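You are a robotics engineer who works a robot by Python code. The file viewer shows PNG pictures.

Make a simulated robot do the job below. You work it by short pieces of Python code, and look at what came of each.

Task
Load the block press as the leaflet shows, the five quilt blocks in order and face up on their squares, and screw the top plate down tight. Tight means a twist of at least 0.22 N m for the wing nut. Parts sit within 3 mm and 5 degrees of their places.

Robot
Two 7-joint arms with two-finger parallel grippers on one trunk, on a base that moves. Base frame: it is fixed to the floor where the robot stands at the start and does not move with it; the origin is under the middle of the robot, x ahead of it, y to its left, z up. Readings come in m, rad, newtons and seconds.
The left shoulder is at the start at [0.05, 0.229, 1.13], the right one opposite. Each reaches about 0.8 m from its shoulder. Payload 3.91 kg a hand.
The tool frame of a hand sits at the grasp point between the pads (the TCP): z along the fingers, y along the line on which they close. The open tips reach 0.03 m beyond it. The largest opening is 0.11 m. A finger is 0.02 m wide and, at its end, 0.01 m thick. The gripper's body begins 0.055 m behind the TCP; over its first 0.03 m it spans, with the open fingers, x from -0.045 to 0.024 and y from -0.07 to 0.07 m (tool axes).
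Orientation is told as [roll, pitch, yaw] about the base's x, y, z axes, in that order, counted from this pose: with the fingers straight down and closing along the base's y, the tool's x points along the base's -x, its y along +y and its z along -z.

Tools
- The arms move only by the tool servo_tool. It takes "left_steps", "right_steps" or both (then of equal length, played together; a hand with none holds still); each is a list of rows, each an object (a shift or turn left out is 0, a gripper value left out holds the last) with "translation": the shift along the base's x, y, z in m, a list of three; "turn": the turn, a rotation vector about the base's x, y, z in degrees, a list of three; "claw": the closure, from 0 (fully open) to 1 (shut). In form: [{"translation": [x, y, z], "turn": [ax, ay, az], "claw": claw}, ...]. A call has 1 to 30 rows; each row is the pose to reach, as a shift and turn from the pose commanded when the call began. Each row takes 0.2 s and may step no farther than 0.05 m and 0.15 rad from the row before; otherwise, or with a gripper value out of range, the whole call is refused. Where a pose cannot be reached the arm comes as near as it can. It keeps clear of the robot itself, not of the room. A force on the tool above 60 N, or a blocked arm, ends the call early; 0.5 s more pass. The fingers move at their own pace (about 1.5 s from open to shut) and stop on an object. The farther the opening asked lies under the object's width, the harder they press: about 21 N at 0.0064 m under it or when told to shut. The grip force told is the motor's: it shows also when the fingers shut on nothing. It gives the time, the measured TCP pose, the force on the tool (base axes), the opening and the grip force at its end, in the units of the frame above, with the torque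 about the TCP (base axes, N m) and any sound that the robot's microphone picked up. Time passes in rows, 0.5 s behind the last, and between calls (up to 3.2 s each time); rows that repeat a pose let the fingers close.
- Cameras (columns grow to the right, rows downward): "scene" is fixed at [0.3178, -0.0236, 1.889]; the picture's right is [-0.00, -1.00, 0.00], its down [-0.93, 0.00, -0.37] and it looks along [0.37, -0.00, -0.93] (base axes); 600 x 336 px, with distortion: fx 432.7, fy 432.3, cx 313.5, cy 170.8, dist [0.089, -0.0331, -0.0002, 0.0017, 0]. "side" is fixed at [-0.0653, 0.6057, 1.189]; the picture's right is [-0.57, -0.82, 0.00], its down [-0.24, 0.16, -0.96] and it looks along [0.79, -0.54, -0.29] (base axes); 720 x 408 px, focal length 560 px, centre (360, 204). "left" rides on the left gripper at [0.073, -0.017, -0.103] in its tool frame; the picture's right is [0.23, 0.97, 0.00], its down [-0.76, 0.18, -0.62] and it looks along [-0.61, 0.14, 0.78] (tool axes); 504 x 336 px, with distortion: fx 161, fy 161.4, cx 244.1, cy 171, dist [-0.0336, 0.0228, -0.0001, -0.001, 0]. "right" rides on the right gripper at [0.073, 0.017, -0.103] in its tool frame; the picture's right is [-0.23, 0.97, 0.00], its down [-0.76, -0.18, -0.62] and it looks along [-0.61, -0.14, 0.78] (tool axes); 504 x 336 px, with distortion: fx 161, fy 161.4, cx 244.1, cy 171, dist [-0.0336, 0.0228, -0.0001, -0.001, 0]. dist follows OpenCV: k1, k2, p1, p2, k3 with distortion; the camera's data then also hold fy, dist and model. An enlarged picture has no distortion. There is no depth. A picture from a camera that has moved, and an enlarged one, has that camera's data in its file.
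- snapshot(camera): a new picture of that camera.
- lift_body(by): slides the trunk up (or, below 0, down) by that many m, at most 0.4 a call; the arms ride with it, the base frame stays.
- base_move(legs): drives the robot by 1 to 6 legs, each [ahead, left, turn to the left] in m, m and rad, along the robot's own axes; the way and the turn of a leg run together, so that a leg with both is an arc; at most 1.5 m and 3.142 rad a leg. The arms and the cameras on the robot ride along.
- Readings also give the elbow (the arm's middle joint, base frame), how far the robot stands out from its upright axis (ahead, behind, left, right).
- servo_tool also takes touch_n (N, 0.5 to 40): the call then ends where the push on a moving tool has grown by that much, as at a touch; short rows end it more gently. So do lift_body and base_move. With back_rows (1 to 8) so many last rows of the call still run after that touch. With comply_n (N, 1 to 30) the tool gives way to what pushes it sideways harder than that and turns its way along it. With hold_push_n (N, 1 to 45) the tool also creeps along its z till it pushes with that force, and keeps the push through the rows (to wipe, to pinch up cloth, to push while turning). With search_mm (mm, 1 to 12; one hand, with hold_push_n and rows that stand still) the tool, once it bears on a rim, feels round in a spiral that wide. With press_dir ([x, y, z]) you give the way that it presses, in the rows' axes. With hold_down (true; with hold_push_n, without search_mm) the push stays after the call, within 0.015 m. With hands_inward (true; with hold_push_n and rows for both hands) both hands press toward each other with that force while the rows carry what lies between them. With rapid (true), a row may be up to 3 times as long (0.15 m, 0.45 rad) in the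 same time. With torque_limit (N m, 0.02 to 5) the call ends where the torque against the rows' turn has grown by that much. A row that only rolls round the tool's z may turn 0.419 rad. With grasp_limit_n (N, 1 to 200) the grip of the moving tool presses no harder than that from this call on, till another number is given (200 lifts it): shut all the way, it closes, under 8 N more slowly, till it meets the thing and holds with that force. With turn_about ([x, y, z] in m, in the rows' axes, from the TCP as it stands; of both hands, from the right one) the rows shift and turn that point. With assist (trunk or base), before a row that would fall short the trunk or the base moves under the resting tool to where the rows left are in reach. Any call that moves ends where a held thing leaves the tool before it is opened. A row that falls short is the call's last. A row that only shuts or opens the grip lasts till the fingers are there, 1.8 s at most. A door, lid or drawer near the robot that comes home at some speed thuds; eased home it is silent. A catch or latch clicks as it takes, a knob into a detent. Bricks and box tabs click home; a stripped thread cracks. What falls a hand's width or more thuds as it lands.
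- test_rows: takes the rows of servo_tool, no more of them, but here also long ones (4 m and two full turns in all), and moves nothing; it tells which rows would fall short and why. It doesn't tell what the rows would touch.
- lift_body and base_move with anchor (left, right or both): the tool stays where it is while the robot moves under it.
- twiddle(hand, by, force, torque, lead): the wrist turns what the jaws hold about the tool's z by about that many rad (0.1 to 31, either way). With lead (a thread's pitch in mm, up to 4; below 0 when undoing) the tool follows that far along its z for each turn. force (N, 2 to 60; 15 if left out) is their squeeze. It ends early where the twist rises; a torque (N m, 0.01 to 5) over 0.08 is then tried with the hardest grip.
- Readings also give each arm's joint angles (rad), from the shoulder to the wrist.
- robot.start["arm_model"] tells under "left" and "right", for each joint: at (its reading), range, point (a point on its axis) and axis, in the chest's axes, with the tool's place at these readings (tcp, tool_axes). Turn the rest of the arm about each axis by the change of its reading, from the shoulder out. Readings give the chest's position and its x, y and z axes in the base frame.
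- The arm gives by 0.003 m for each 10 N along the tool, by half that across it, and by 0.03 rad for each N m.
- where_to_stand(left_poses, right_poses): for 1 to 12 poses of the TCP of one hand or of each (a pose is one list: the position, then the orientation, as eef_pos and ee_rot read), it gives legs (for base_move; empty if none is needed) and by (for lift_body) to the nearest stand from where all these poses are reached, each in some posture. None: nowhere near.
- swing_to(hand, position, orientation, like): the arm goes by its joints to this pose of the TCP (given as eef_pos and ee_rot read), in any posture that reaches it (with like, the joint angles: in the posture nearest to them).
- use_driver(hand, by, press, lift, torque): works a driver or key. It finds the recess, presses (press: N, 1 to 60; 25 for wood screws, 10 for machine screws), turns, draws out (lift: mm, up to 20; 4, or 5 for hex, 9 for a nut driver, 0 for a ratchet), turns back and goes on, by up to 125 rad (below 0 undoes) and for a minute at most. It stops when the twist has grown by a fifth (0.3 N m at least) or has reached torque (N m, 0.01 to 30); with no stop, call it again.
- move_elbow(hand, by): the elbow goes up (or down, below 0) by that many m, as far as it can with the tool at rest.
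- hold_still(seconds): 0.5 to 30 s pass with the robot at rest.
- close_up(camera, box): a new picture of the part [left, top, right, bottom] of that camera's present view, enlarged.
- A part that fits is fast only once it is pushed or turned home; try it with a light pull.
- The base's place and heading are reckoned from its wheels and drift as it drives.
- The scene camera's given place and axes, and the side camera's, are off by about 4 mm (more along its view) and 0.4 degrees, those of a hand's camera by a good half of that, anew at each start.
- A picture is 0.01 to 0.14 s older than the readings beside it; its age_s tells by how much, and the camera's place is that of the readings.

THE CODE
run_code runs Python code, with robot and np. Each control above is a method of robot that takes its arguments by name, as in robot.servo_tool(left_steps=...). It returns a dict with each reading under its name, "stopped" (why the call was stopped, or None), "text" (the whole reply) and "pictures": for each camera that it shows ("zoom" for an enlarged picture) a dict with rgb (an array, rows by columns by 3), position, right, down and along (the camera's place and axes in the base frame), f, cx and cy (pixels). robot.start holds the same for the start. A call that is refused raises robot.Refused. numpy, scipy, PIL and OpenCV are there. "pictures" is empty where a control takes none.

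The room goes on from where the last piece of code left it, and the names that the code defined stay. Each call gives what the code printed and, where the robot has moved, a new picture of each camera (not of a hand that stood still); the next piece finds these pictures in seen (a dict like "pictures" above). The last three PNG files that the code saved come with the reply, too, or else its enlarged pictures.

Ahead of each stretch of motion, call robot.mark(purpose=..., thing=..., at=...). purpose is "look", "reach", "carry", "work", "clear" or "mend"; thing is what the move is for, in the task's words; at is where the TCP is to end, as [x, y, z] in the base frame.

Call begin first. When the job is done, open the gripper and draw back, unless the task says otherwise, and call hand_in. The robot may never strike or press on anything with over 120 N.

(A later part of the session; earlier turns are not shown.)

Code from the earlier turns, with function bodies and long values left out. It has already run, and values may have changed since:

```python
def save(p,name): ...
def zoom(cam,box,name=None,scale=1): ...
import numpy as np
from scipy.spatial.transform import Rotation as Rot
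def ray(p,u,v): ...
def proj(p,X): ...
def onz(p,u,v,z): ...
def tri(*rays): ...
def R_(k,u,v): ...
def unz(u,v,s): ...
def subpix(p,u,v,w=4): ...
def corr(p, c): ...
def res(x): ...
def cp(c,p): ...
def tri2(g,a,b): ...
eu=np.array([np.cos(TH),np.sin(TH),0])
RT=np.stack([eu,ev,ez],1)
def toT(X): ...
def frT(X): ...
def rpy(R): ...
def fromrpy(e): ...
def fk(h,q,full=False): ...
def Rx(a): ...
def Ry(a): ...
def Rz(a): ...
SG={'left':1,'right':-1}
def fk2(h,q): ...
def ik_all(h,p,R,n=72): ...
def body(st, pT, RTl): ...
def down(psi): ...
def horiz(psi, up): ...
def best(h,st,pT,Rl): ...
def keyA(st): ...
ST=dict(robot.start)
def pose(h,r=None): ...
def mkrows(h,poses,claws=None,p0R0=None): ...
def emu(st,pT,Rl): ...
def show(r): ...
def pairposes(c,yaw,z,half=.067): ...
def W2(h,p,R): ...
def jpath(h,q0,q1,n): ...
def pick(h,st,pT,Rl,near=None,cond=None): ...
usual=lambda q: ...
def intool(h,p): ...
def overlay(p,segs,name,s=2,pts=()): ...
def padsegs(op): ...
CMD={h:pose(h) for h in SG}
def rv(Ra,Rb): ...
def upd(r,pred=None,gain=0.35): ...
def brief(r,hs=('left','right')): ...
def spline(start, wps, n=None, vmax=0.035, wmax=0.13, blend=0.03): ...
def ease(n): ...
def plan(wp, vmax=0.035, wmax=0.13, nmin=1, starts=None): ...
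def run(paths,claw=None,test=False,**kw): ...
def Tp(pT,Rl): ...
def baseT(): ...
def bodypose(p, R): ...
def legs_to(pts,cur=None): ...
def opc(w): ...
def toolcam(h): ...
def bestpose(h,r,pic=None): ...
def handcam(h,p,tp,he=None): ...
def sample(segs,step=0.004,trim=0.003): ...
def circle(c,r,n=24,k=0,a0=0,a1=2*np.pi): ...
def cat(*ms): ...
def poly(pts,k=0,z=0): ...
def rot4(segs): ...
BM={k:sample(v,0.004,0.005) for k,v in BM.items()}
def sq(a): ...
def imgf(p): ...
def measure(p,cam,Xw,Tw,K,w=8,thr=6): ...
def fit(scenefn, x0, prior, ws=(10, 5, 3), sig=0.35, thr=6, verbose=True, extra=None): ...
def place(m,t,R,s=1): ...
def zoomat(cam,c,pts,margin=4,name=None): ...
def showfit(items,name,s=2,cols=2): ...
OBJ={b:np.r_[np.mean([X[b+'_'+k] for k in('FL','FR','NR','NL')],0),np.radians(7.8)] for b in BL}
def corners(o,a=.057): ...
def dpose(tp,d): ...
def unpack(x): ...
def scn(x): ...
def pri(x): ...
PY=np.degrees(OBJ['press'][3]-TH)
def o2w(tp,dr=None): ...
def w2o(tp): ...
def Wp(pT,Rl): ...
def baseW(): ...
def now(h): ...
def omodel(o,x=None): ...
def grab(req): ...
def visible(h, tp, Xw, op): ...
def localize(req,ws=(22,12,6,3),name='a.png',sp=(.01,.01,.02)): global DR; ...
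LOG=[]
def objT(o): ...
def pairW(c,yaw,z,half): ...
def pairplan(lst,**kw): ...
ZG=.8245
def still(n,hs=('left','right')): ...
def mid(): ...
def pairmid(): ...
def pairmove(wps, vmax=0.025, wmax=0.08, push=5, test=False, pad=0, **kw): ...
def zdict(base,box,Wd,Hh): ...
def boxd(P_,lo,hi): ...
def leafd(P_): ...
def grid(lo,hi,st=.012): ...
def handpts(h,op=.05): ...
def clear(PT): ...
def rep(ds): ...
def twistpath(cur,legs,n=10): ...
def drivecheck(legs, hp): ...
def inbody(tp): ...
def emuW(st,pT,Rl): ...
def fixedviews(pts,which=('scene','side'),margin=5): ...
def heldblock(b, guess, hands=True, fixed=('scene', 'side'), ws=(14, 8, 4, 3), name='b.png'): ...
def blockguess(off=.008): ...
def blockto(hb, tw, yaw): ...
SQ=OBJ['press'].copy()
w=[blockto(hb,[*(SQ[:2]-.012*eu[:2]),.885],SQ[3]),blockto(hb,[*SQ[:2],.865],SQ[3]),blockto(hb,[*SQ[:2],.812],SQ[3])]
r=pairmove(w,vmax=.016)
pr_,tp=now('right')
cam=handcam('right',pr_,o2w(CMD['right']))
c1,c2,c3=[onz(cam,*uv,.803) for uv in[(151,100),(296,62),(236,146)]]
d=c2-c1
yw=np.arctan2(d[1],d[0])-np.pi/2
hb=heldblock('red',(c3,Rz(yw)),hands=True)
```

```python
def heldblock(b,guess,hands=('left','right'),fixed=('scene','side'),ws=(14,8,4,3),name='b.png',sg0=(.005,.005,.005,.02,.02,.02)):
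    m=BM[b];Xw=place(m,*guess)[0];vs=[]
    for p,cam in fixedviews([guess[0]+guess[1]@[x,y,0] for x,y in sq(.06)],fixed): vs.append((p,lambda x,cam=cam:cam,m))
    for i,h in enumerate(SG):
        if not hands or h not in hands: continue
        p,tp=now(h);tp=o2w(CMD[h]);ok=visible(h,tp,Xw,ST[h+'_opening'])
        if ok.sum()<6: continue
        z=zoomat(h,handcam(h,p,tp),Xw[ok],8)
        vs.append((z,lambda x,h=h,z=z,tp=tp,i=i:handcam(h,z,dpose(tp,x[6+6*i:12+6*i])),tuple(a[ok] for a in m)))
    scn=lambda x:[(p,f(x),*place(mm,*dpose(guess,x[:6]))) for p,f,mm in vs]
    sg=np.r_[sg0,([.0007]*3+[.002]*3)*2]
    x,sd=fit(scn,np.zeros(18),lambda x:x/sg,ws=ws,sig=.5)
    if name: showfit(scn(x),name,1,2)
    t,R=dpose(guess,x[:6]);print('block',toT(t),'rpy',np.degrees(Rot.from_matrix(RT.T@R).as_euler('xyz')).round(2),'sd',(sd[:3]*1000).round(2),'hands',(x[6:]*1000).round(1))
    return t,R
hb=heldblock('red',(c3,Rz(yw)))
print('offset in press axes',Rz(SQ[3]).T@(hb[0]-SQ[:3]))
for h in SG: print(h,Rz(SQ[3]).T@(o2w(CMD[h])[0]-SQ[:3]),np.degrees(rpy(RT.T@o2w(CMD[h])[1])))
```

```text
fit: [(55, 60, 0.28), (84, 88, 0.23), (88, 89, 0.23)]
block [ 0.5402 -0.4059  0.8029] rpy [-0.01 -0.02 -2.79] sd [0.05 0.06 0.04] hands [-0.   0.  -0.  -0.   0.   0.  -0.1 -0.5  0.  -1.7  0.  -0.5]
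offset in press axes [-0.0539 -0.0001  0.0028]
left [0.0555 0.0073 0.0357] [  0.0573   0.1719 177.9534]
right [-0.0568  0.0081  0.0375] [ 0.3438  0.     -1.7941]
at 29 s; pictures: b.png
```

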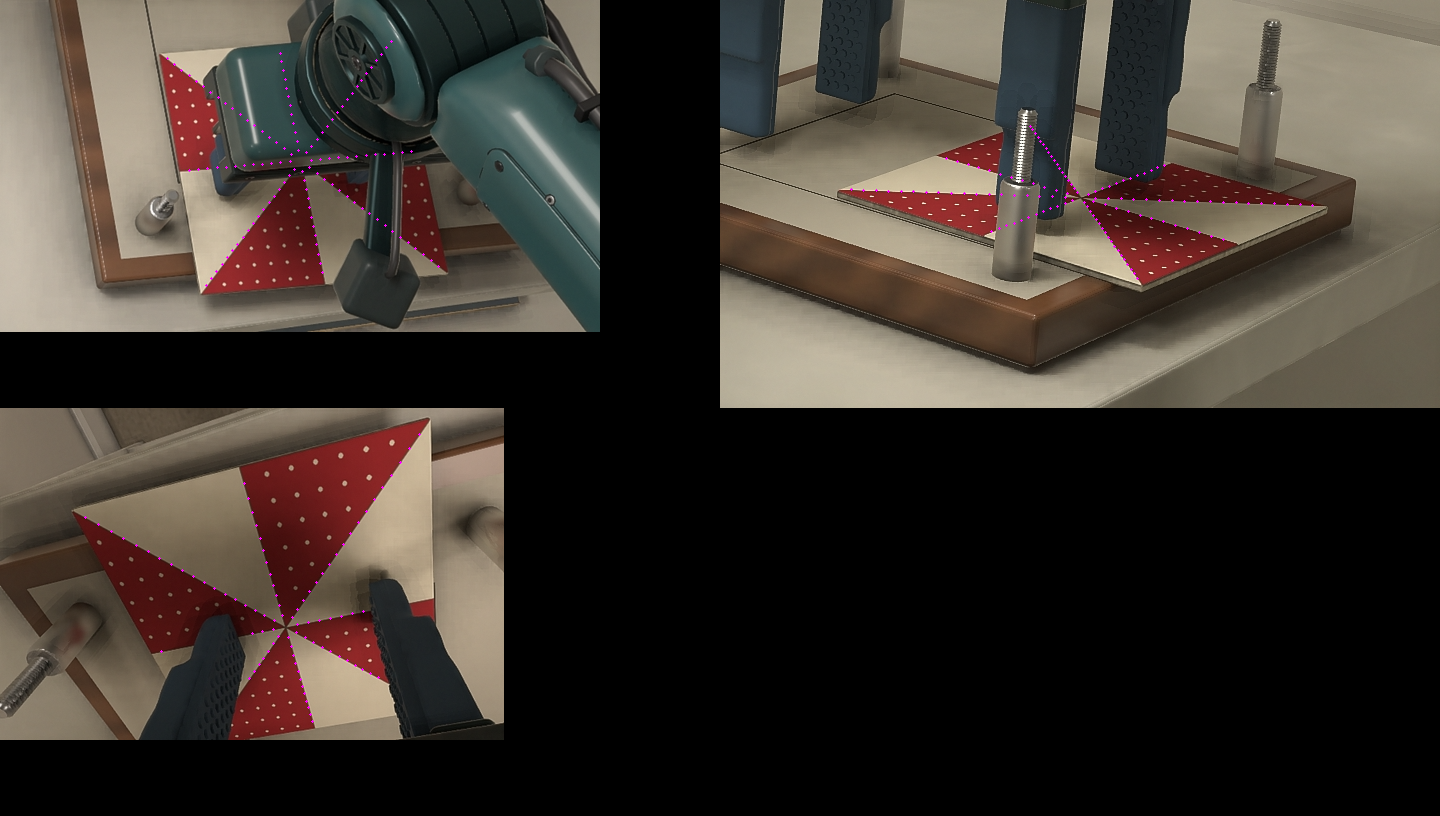

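```python
def Pp(x,y,z,Rl):  # press axes (z absolute) -> odometry pose
    return w2o((Rz(SQ[3])@[x,y,0]+[SQ[0],SQ[1],z],Rz(SQ[3])@Rl))
def inP(tp): 
    t,R=tp;return Rz(SQ[3]).T@(t-[SQ[0],SQ[1],0]),np.degrees(rpy(Rz(SQ[3]).T@R))
robot.mark(purpose='mend',thing='red pinwheel quilt block',at=list(map(float,Pp(-.067,0,.831,down(0))[0])))
pl=plan({'right':[Pp(-.07,.005,.841,down(0)),Pp(-.122,0,.841,down(0)),Pp(-.127,0,.836,down(0)),Pp(-.126,0,.831,down(0))],
         'left':[Pp(.06,.005,.84,down(180)),Pp(.072,0,.84,down(180)),Pp(.073,0,.84,down(180)),Pp(.073,0,.84,down(180))]},vmax=.014)
run(pl,test=True)
r=run(pl);brief(r)
LOG.append(localize({'left':[['press']],'right':[['press']]},ws=(10,6,3),sp=(.001,.001,.002)))
for h in SG: print(h,inP(o2w(CMD[h])))
zoom('side',[530,195,630,252],'c.png',1.6)
```

```text
test: every row is in reach
t 30.6 stopped: None | base [0.1735, -0.0872, -0.793] chest z 1.1355
  left T [ 0.6705 -0.4026  0.8423] rot [0.001, 0.003, -3.026] F [-0.4, 0.7, 0.3] Tq [-0.02, 0.01, -0.01] op 0.0504 0.0 q [1.395, 0.674, -1.621, 1.358, 1.466, -1.382, -1.536]
  right T [ 0.472  -0.3969  0.8305] rot [-0.005, 0.001, 0.106] F [0.6, 1.2, 0.9] Tq [0.02, -0.05, 0.01] op 0.05 0.1 q [1.583, -0.047, -1.96, 1.403, 1.649, -1.192, 0.532]
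   ["left joints allow a turn about the tool's z of: [1.396, -4.538]", "right joints allow a turn about the tool's z of: [2.443, -3.491]"]
fit: [(85, 87, 0.07), (12, 12, 0.06)]
drift step mm/mrad [1.1 0.2 0.5] hand [array([-0.3,  0.3, -0.7, -0.2, -0.5, -0.3]), array([ 0.5, -0.2,  0.3,  0.2, -0.1, -0.4])] base [  0.1611  -0.1105 -54.0746]
left (array([ 0.0728, -0.0004,  0.8417]), array([   0.1448,    0.209 , -179.9638]))
right (array([-0.1252,  0.0004,  0.8307]), array([-0.2485,  0.086 , -0.465 ]))
at 31 s; pictures: scene, right, left, side, a.png, c.png
```

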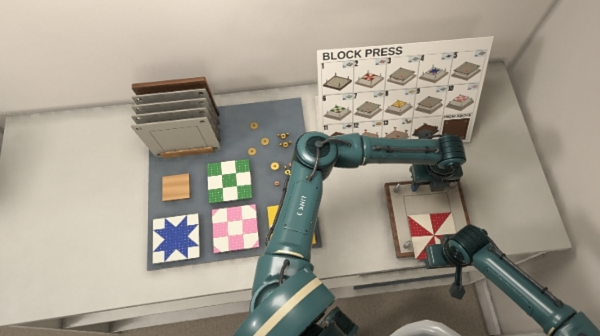

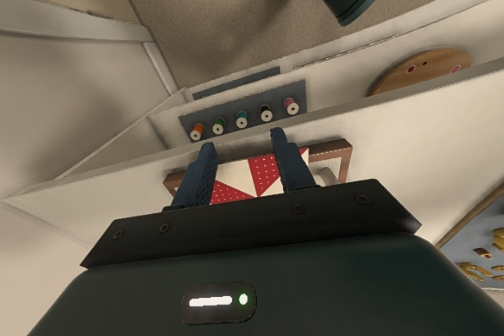

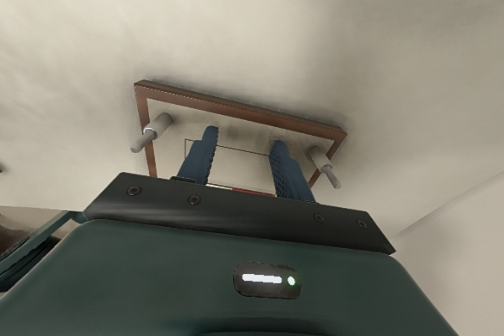

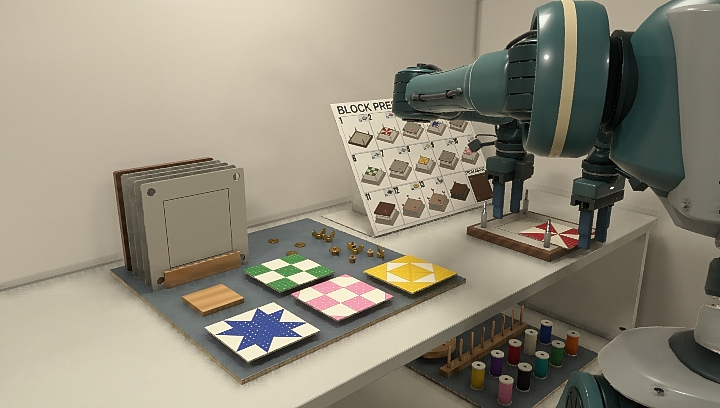

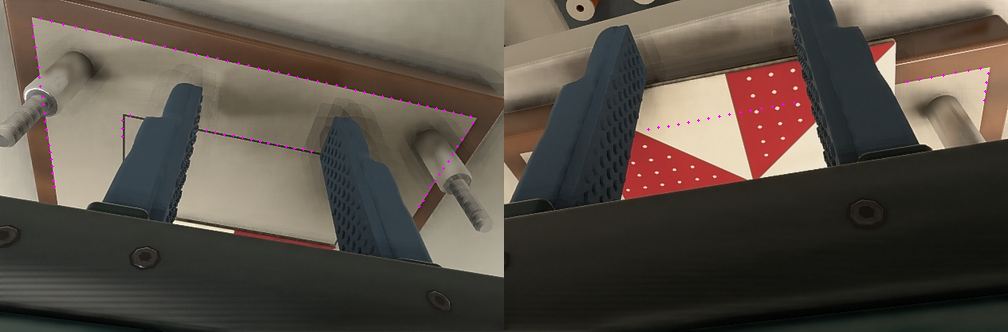

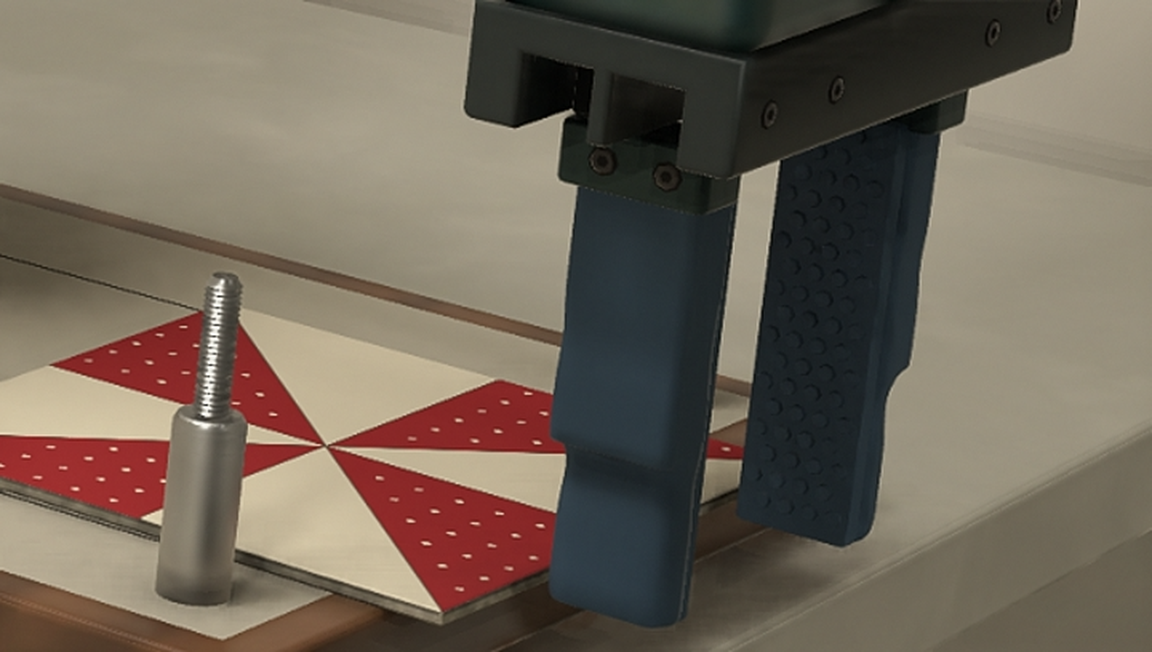

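```python
pl=plan({'right':[Pp(-.122,0,.8311,down(0)),Pp(-.0672,0,.8311,down(0))]},vmax=.006)
r=run(pl,touch_n=4);brief(r)
hb=heldblock('red',(np.r_[SQ[:2],.803],Rz(SQ[3])))
print('offset in press axes',Rz(SQ[3]).T@(hb[0]-SQ[:3]),PY)
for h in SG: print(h,inP(o2w(CMD[h])))
```

```text
t 33.9 stopped: None | base [0.1735, -0.0872, -0.793] chest z 1.1355
  left T [ 0.6705 -0.4026  0.8424] rot [0.001, 0.003, -3.026] F [-0.1, -0.3, 1.0] Tq [0.0, -0.02, 0.01] op 0.0504 0.1 q [1.395, 0.674, -1.621, 1.358, 1.466, -1.382, -1.536]
  right T [ 0.53   -0.3996  0.8313] rot [0.004, 0.0, 0.115] F [0.3, 0.0, 0.2] Tq [0.0, 0.0, 0.0] op 0.05 0.0 q [1.515, -0.213, -1.909, 1.058, 1.691, -1.258, 0.351]
   ["right joints allow a turn about the tool's z of: [2.618, -3.316]"]
fit: [(81, 84, 0.16), (102, 108, 0.14), (19, 24, 0.13), (16, 19, 0.16)]
block [ 0.5926 -0.4072  0.8029] rpy [-0.05 -0.02 -2.16] sd [0.04 0.05 0.03] hands [ 0.2 -0.2 -0.2  0.9 -0.4 -1.  -0.1 -0.1 -0.1 -1.9 -0.6  0.9]
offset in press axes [-0.0014  0.0005  0.0029] -2.074079680935571
left (array([ 0.0728, -0.0005,  0.842 ]), array([   0.1142,    0.196 , -179.9562]))
right (array([-0.0674, -0.0002,  0.8312]), array([0.0802, 0.    , 0.0084]))
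at 34 s; pictures: scene, right, side, b.png
```

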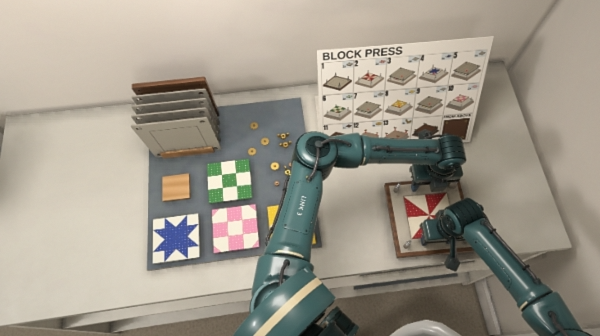

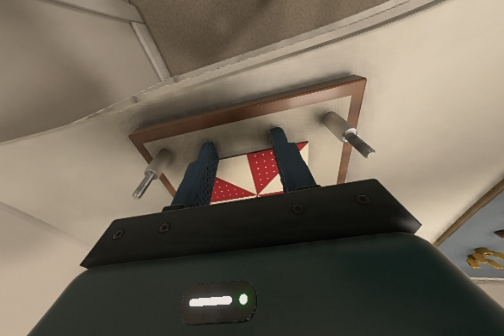

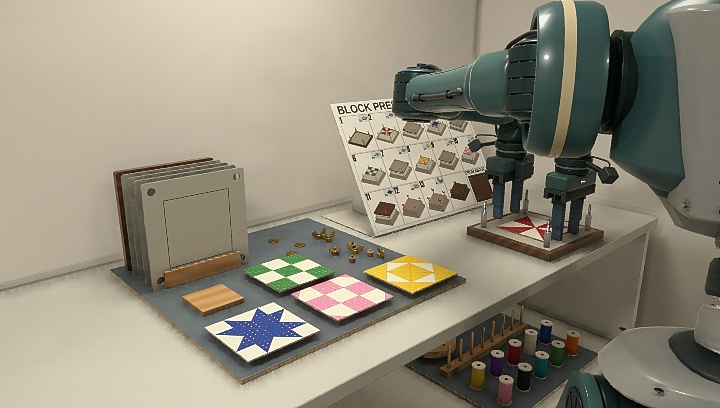

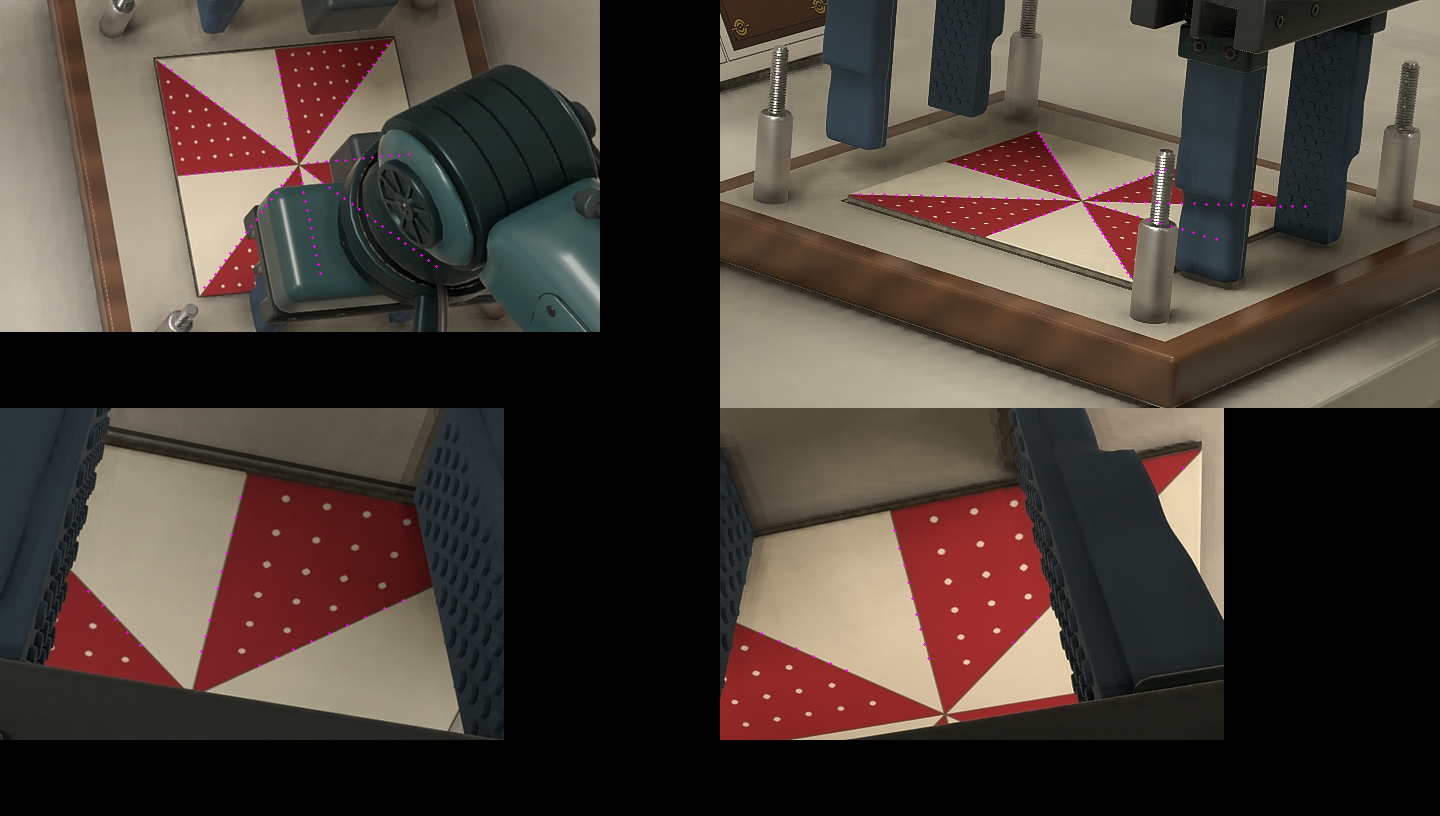

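```python
pR=Pp(-.0657,0,.8311,down(0))
r=run({'right':[pR,pR]});
robot.mark(purpose='clear',thing='red pinwheel quilt block',at=list(map(float,bodypose(np.array([.38,-.20,1.0]),down(90))[0])))
park=lambda:bodypose(np.array([.38,-.20,1.0]),down(90))
wl=[Pp(.074,0,.845,down(180)),Pp(.076,0,.875,down(180)),Pp(.076,.03,.92,down(185)),Wp([.69,-.05,1.0],down(-130))]
wr=[Pp(-.070,0,.834,down(0)),Pp(-.074,0,.875,down(0)),Pp(-.12,-.01,.92,down(5)),park()]
pl=plan({'left':wl,'right':wr},vmax=.03);print(len(pl['left']))
def pathcheck(pl,op=.05,extra=None):
    for h,ps in pl.items():
        ds=[]
        for tp in ps:
            t,R=o2w(tp);pts=handpts(h,op) if extra is None or h!='left' else np.r_[handpts(h,op),extra];ds.append(clear(toT(pts@R.T+t)))
        print(h,end=' ');rep(ds)
pathcheck(pl);run(pl,test=True)
BDM=cat(sample(poly(sq(.0577),1)),*[circle([x,y,0],.0075,20) for x,y in sq(.075)])
BDO=sample(poly(sq(.09),0),trim=.01)
def fitboard(guess,views,model=None,ws=(10,6,3),name='b.png',sg=(.005,.005,.005,.03,.03,.03)):
    m=BDM if model is None else model
    scn=lambda x:[(p,c,*place(m,*dpose(guess,x))) for p,c in views]
    x,sd=fit(scn,np.zeros(6),lambda x:x/np.array(sg),ws=ws,sig=.5,thr=3)
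    if name: showfit(scn(x),name,1.5 if len(views)<3 else 1,2)
    return dpose(guess,x)
RK=RT@np.stack([[0,-1.,0],[0,0,1.],[-1.,0,0]],1)   # board axes in the rack: x=-v, y=up, z=printed face
def rackfit(i):
    g=(frT([.8578+.027*i,.2093,.8783]),RK);b=fitboard(g,fixedviews([g[0]+g[1]@[x,y,0] for x,y in sq(.092)]),cat(BDM,BDO))
    print('board',toT(b[0]),np.degrees(rv(RT.T@b[1],RT.T@RK)));return b
bd=rackfit(0)
```

```text
19
left {'rack': 0.166, 'leaf': 0.091, 'table': 0.036, 'studs': 0.021, 'wall': 0.255}
right {'rack': 0.535, 'leaf': 0.257, 'table': 0.026, 'studs': 0.029, 'wall': 0.164}
test: every row is in reach
fit: [(261, 314, 0.25), (189, 340, 0.82)]
board [0.8577 0.2093 0.8777] [-0.025  -0.0407 -0.0157]
at 35 s; pictures: scene, side
```

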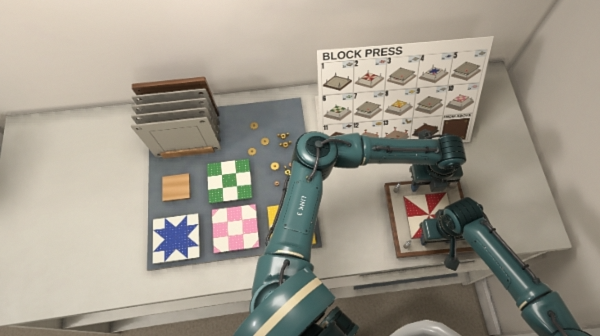

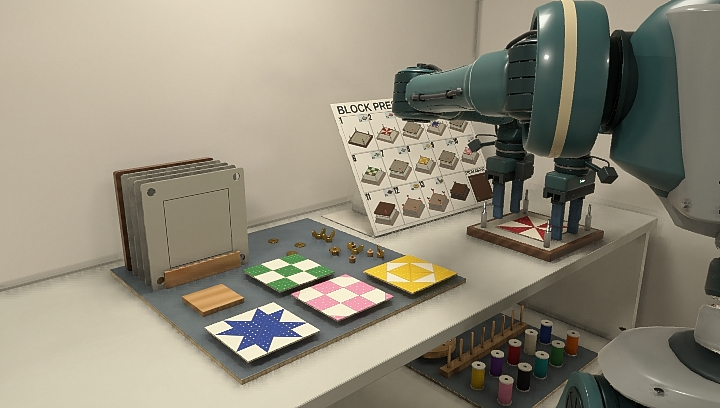

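View /workdir/runs/start0/b.png

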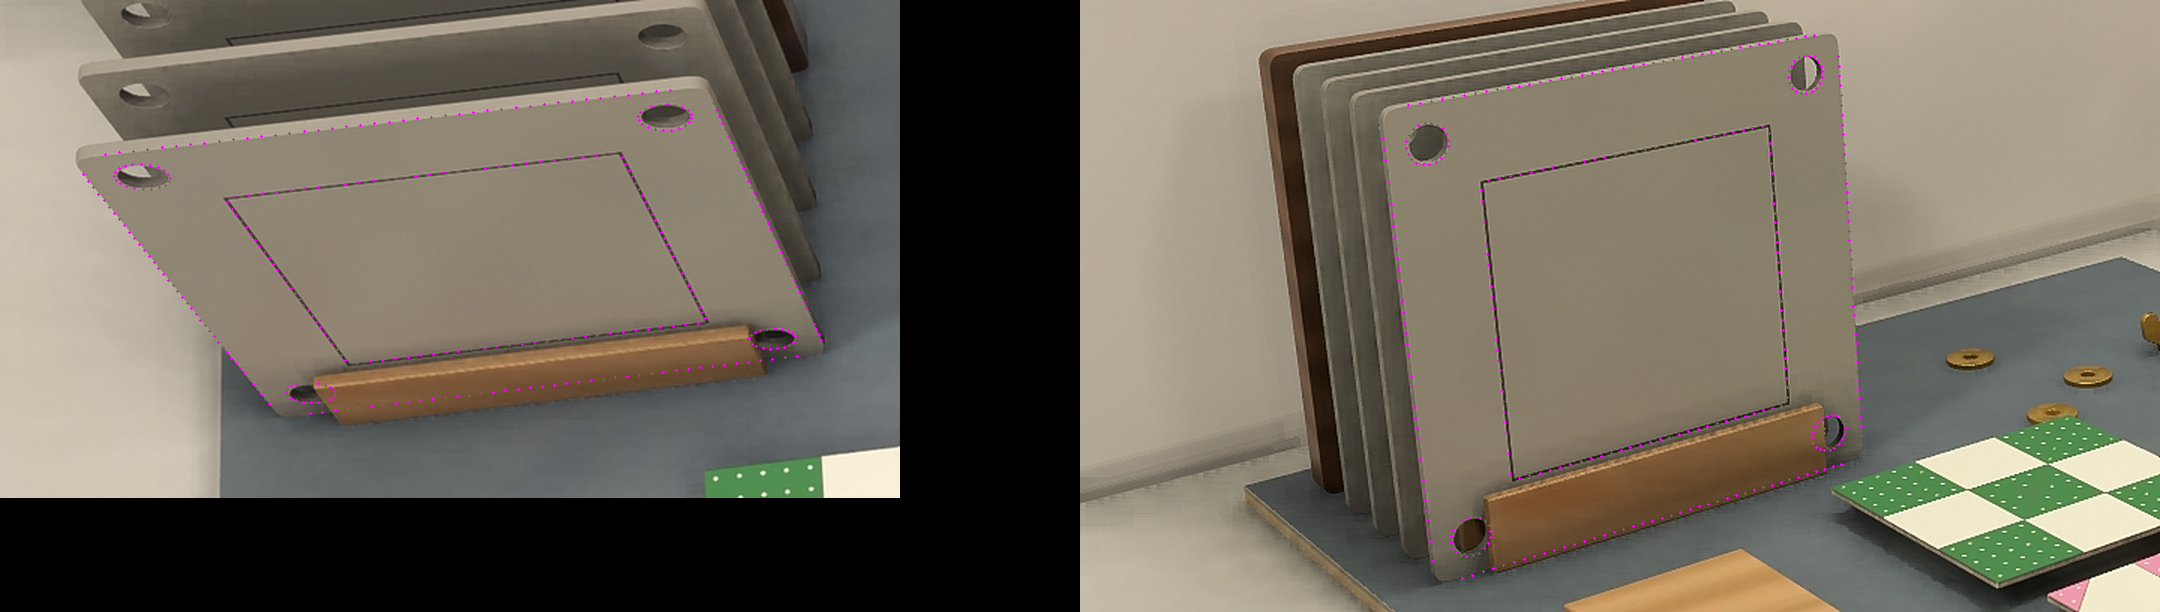

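```python
BDM=cat(sample(poly(sq(.0577),1)),*[circle([x,y,0],.007,20) for x,y in sq(.075)])
def rackpose(bd,tipdepth,th=.004):
    # tool pose (odometry) with the fingertips this far down the board's top edge
    t,R=bd;p=t+R@[0,.09-tipdepth+.03,-th/2];z=-R[:,1];y=-R[:,2];return w2o((p,np.stack([np.cross(y,z),y,z],1)))
def smooth(paths,k=1):
    out={}
    for h,ps in paths.items():
        P_=np.array([CMD[h][0]]+[p for p,_ in ps])
        for _ in range(k): P_[1:-1]=.25*P_[:-2]+.5*P_[1:-1]+.25*P_[2:]
        out[h]=[(p,R) for p,(_,R) in zip(P_[1:],ps)]
    return out
hov=rackpose(bd,-.022)
wl=[Pp(.074,0,.845,down(180)),Pp(.076,0,.878,down(180)),Pp(.078,.05,.925,down(187)),Wp([.72,-.04,1.01],down(-128)),Wp([.83,.19,1.035],down(-92)),hov]
wr=[Pp(-.070,0,.834,down(0)),Pp(-.074,0,.878,down(0)),Pp(-.12,-.01,.925,down(5)),park(),park(),park()]
pl=smooth(plan({'left':wl,'right':wr},vmax=.036));n=len(pl['left']);print(n)
pathcheck(pl);run(pl,test=True)
robot.mark(purpose='reach',thing='first board',at=list(map(float,rackpose(bd,.022)[0])))
r=run(pl,claw={'left':[None]*8+[opc(.016)]*(n-8)});brief(r)
hb=heldblock('red',(np.r_[SQ[:2],.803],Rz(SQ[3])),hands=None)
print('offset in press axes',Rz(SQ[3]).T@(hb[0]-SQ[:3]),PY)
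```

```text
24
left {'rack': 0.021, 'leaf': 0.093, 'table': 0.039, 'studs': 0.019, 'wall': 0.115}
right {'rack': 0.535, 'leaf': 0.259, 'table': 0.03, 'studs': 0.03, 'wall': 0.164}
test: every row is in reach
t 40.5 stopped: None | base [0.1735, -0.0872, -0.793] chest z 1.1305
  left T [0.8546 0.2217 1.0173] rot [-0.001, -0.007, -1.425] F [0.2, 0.7, -0.2] Tq [0.01, 0.01, 0.01] op 0.0166 0.1 q [1.36, 1.934, -1.222, 1.105, 1.576, -1.738, -1.445]
  right T [ 0.2277 -0.5319  0.9972] rot [0.001, -0.004, 0.783] F [0.8, -1.1, 0.1] Tq [-0.01, 0.0, 0.0] op 0.05 0.1 q [1.95, 0.929, -1.813, 2.114, 1.798, -1.51, -0.426]
   ["left joints allow a turn about the tool's z of: [1.571, -4.363]", "right joints allow a turn about the tool's z of: [3.491, -2.618]"]
fit: [(120, 120, 0.11), (116, 120, 0.14)]
block [ 0.5939 -0.4075  0.8029] rpy [-0.06 -0.01 -2.17] sd [0.03 0.04 0.03] hands [0. 0. 0. 0. 0. 0. 0. 0. 0. 0. 0. 0.]
offset in press axes [-0.0001  0.0003  0.0029] -2.074079680935571
at 41 s; pictures: scene, right, left, side, b.png
```

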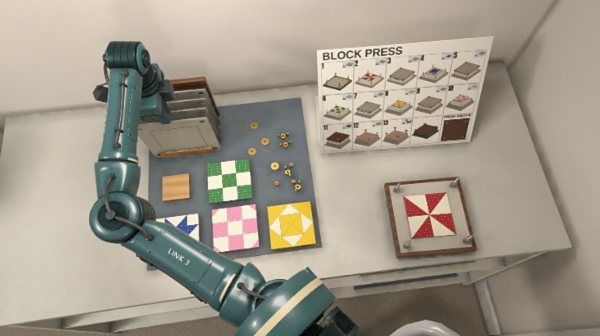

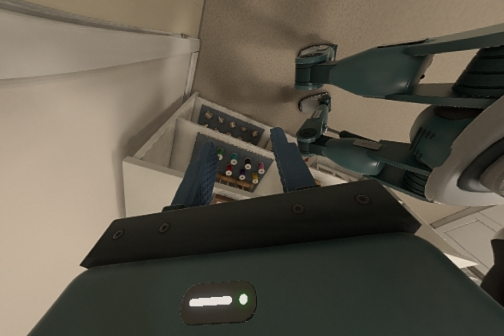

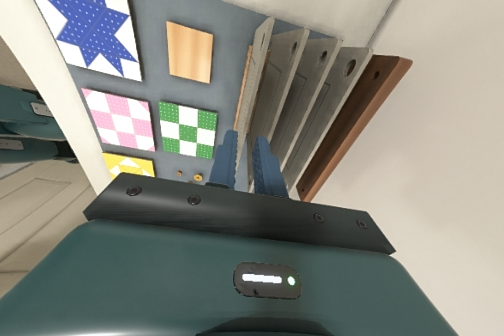

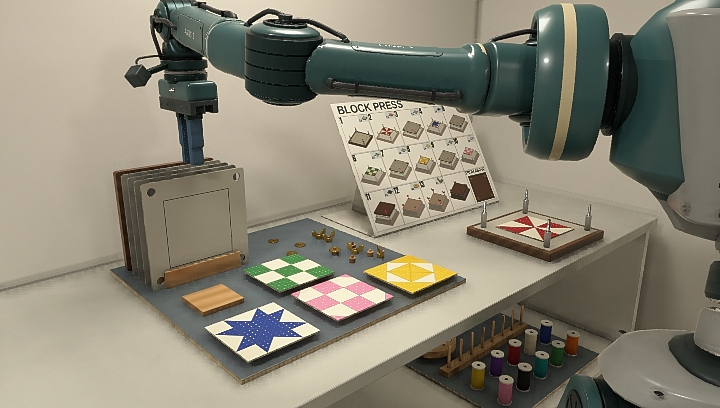

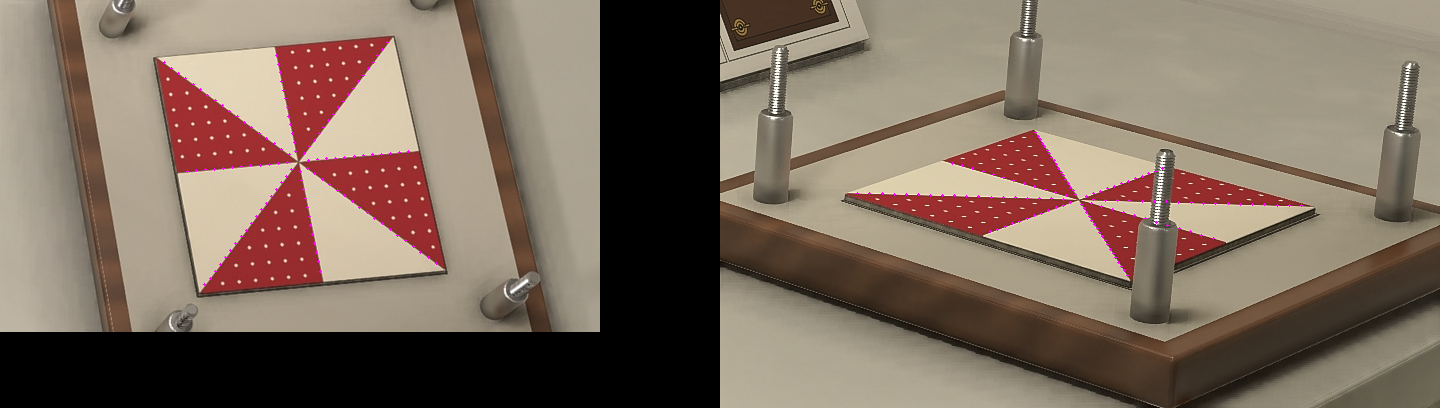

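```python
LOG.append(localize({'left':[['blu'],['pnk','grn']]},ws=(14,8,4,3),sp=(.002,.002,.004)))
print(toT(o2w(CMD['left'])[0]),toT(o2w(hov)[0]))
g=rackpose(bd,.022)
pl=plan({'left':[rackpose(bd,-.004),g]},vmax=.012);n=len(pl['left'])
r=run(pl,touch_n=6);brief(r,['left'])
zoom('left',[185,90,305,200],'b.png',2)
```

```text
fit: [(72, 72, 0.2), (73, 90, 0.45), (90, 90, 0.1)]
drift step mm/mrad [-0.5 -0.6  0.3] hand [array([-0. , -0. ,  1. ,  0.1, -0.8,  0.1])] base [  0.1605  -0.111  -54.0564]
[0.8603 0.2096 1.0182] [0.859  0.2091 1.0197]
t 42.7 stopped: None | base [0.1735, -0.0872, -0.793] chest z 1.1305
  left T [0.8527 0.2207 0.9774] rot [-0.001, 0.002, -1.416] F [0.2, -0.4, 0.1] Tq [0.01, 0.01, 0.0] op 0.0166 0.0 q [1.382, 1.951, -1.381, 1.145, 1.627, -1.613, -1.421]
   ["left joints allow a turn about the tool's z of: [1.571, -4.363]"]
at 43 s; pictures: scene, left, side, a.png, b.png
```

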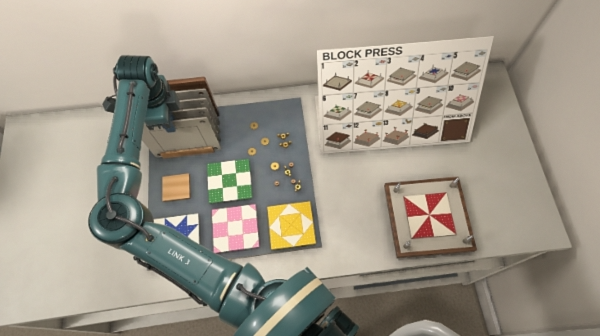

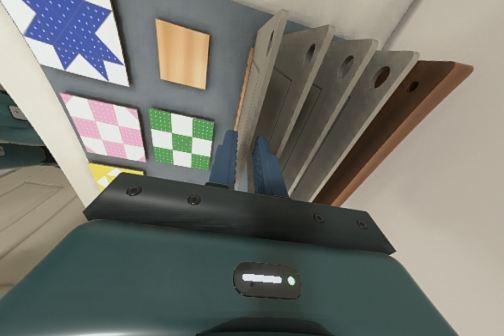

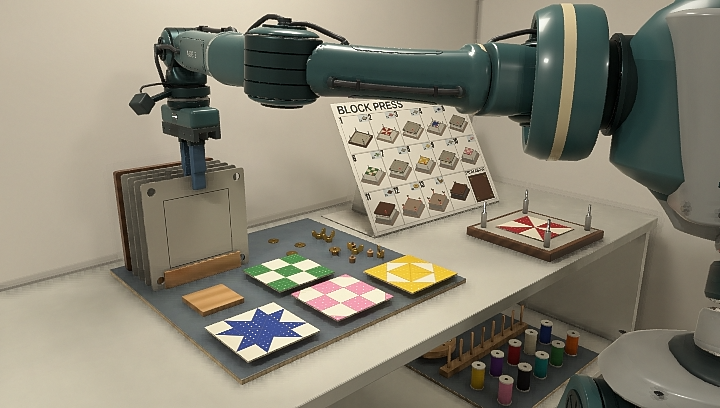

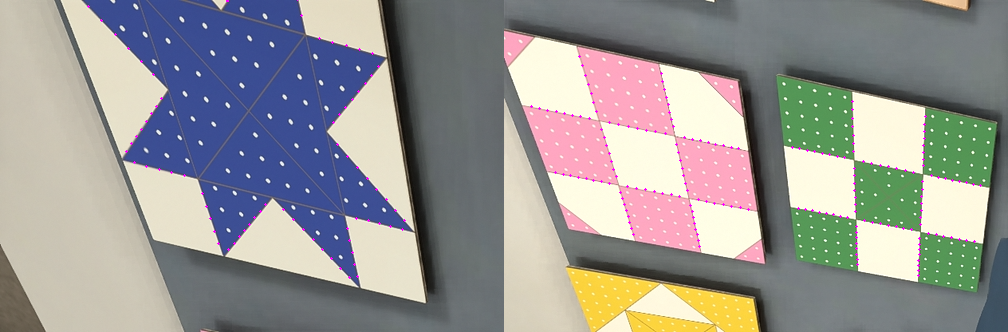

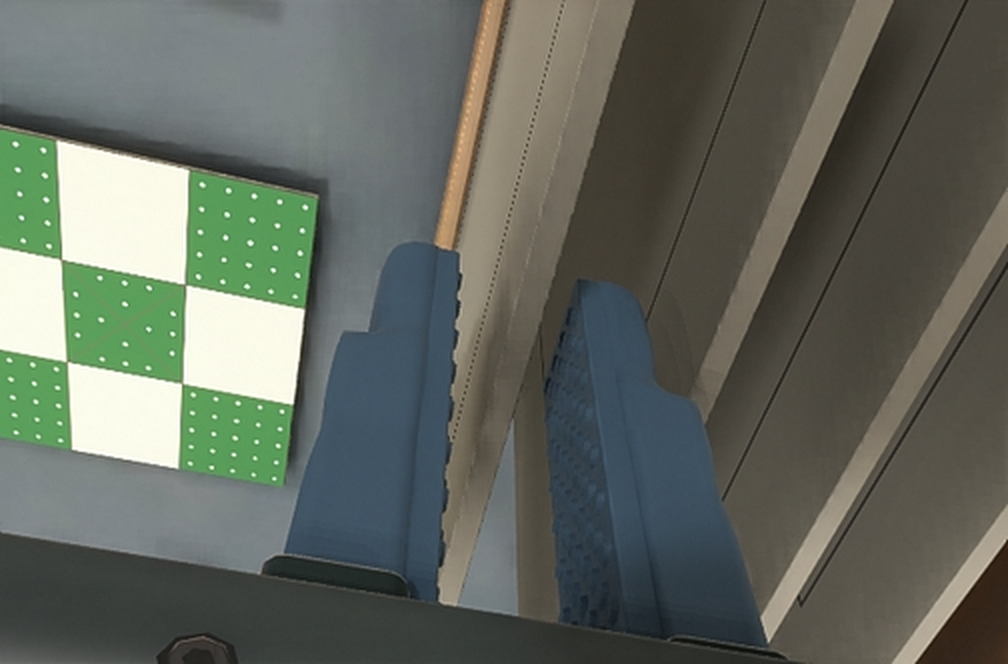

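```python
r=run({'left':[CMD['left']]},claw={'left':1.0});brief(r,['left'])
robot.mark(purpose='carry',thing='first board',at=list(map(float,Pp(-.098,0,.82,horiz(0,-1))[0])))
t,R=CMD['left']
r=run(plan({'left':[(t+[0,0,.05],R)]},vmax=.016),touch_n=12);brief(r,['left'])
def boardpts(depth=.022,th=.004): return grid([-.09,-th/2,.03-depth],[.09,th/2,.21-depth],.03)
def chestT():
    b=baseW();return np.array([b[0],b[1],ST['chest position'][2]]),Rz(np.radians(b[2]))
def selfd(PB):  # points in chest frame -> distance to trunk and head
    return min(boxd(PB,[-.25,-.17,-.45],[.13,.17,.12]).min(),np.linalg.norm(PB-[.02,0,.27],axis=1).min()-.15)
def armpts(h,q):
    p,R,E,W_=fk2(h,q);S=np.array([.05,.229*SG[h],0]);return np.r_[np.linspace(S,E,5)[1:],np.linspace(E,W_,6)[1:]]
def cfgclear(h,q,held,others):
    c,Bm=chestT();p,R,E,W_=fk2(h,q);HP=held@R.T+p;AP=armpts(h,q)
    d=clear(HP@Bm.T+c);d['table']-=.03;a=clear(AP@Bm.T+c)
    d['arm']=min(a.values())-.06;d['self']=selfd(HP);d['other']=np.sqrt(((HP[::3,None]-others[None])**2).sum(2).min())-.03
    return d
def otherpts(h):
    q=ST[h+'_joint angles'];p,R,_,_=fk2(h,q);return np.r_[handpts(h)[::6]@R.T+p,armpts(h,q)]
from scipy.interpolate import CubicSpline
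from scipy.optimize import minimize
def toodom(p,R):
    C_=np.array(ST['chest axes']).T;return C_@p+ST['chest position'],C_@R
def tochest(tp):
    C_=np.array(ST['chest axes']).T;return C_.T@(tp[0]-ST['chest position']),C_.T@tp[1]
def solve(h,tp,cond,near=None,wm=3):
    Q=ik_all(h,*tochest(tp),144);Q=Q[[cond(q) for q in Q]]
    sc_=Q[:,7]*wm-(0 if near is None else np.linalg.norm(Q[:,:7]-near,axis=1));return Q[sc_.argmax()]
hover=Pp(-.098,0,.895,horiz(0,-1))
q0=np.array(ST['left_joint angles']);q1=solve('left',hover,lambda q:q[2]<0 and q[5]>0);print(q1);q1=q1[:7]
held=np.r_[handpts('left',.004)[::2],boardpts()];oth=otherpts('right')
for s in np.linspace(0,1,11):
    q=q0+(q1-q0)*s;print(round(s,1),toT(o2w(toodom(*fk2('left',q)[:2]))[0]),{k:round(float(v),3) for k,v in cfgclear('left',q,held,oth).items()})
```

```text
t 43.2 stopped: None | base [0.1735, -0.0872, -0.793] chest z 1.1305
  left T [0.8526 0.2207 0.9775] rot [-0.001, 0.002, -1.416] F [0.4, -0.8, 0.5] Tq [0.0, 0.0, 0.01] op 0.0036 21.2 q [1.382, 1.951, -1.381, 1.145, 1.627, -1.613, -1.422]
   ["left joints allow a turn about the tool's z of: [1.571, -4.363]"]
t 45.9 stopped: None | base [0.1735, -0.0872, -0.793] chest z 1.1305
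  left T [0.8543 0.2224 1.0274] rot [-0.001, 0.002, -1.416] F [0.7, -0.8, -1.0] Tq [0.03, -0.06, 0.03] op 0.0036 21.1 q [1.335, 1.93, -1.178, 1.101, 1.566, -1.761, -1.436]
   ["left joints allow a turn about the tool's z of: [1.571, -4.363]"]
[ 0.1945 -0.1506 -0.8213  1.5979  1.5652  1.7442 -0.2731  0.2509]
0.0 [0.8595 0.2109 1.0259] {'rack': 0.0, 'leaf': 0.276, 'table': 0.027, 'studs': 0.484, 'wall': 0.116, 'arm': 0.126, 'self': 0.501, 'other': 0.817}
0.1 [0.9422 0.077  0.9934] {'rack': 0.0, 'leaf': 0.145, 'table': -0.004, 'studs': 0.415, 'wall': 0.043, 'arm': 0.089, 'self': 0.49, 'other': 0.77}
0.2 [ 0.9738 -0.0788  0.9531] {'rack': 0.062, 'leaf': 0.03, 'table': -0.026, 'studs': 0.332, 'wall': -0.028, 'arm': 0.084, 'self': 0.464, 'other': 0.707}
0.3 [ 0.9506 -0.2339  0.9143] {'rack': 0.187, 'leaf': 0.001, 'table': -0.03, 'studs': 0.216, 'wall': -0.018, 'arm': 0.025, 'self': 0.43, 'other': 0.62}
0.4 [ 0.8833 -0.3661  0.8885] {'rack': 0.263, 'leaf': 0.0, 'table': -0.03, 'studs': 0.12, 'wall': 0.059, 'arm': 0.028, 'self': 0.385, 'other': 0.524}
0.5 [ 0.7936 -0.4607  0.8824] {'rack': 0.345, 'leaf': 0.001, 'table': -0.03, 'studs': 0.032, 'wall': 0.109, 'arm': 0.045, 'self': 0.333, 'other': 0.428}
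0.6 [ 0.7053 -0.5125  0.8939] {'rack': 0.421, 'leaf': 0.068, 'table': -0.03, 'studs': 0.006, 'wall': 0.074, 'arm': -0.038, 'self': 0.281, 'other': 0.34}
0.7 [ 0.6346 -0.5242  0.9119] {'rack': 0.493, 'leaf': 0.144, 'table': -0.03, 'studs': 0.003, 'wall': 0.052, 'arm': -0.024, 'self': 0.242, 'other': 0.268}
0.8 [ 0.5843 -0.5038  0.9221] {'rack': 0.565, 'leaf': 0.187, 'table': -0.029, 'studs': 0.002, 'wall': 0.085, 'arm': -0.014, 'self': 0.198, 'other': 0.214}
0.9 [ 0.5438 -0.4606  0.9156] {'rack': 0.567, 'leaf': 0.161, 'table': 0.001, 'studs': 0.015, 'wall': 0.163, 'arm': 0.004, 'self': 0.154, 'other': 0.134}
1.0 [ 0.4961 -0.4042  0.895 ] {'rack': 0.471, 'leaf': 0.157, 'table': 0.021, 'studs': 0.037, 'wall': 0.258, 'arm': 0.053, 'self': 0.119, 'other': 0.068}
at 46 s; pictures: scene, left, side
```

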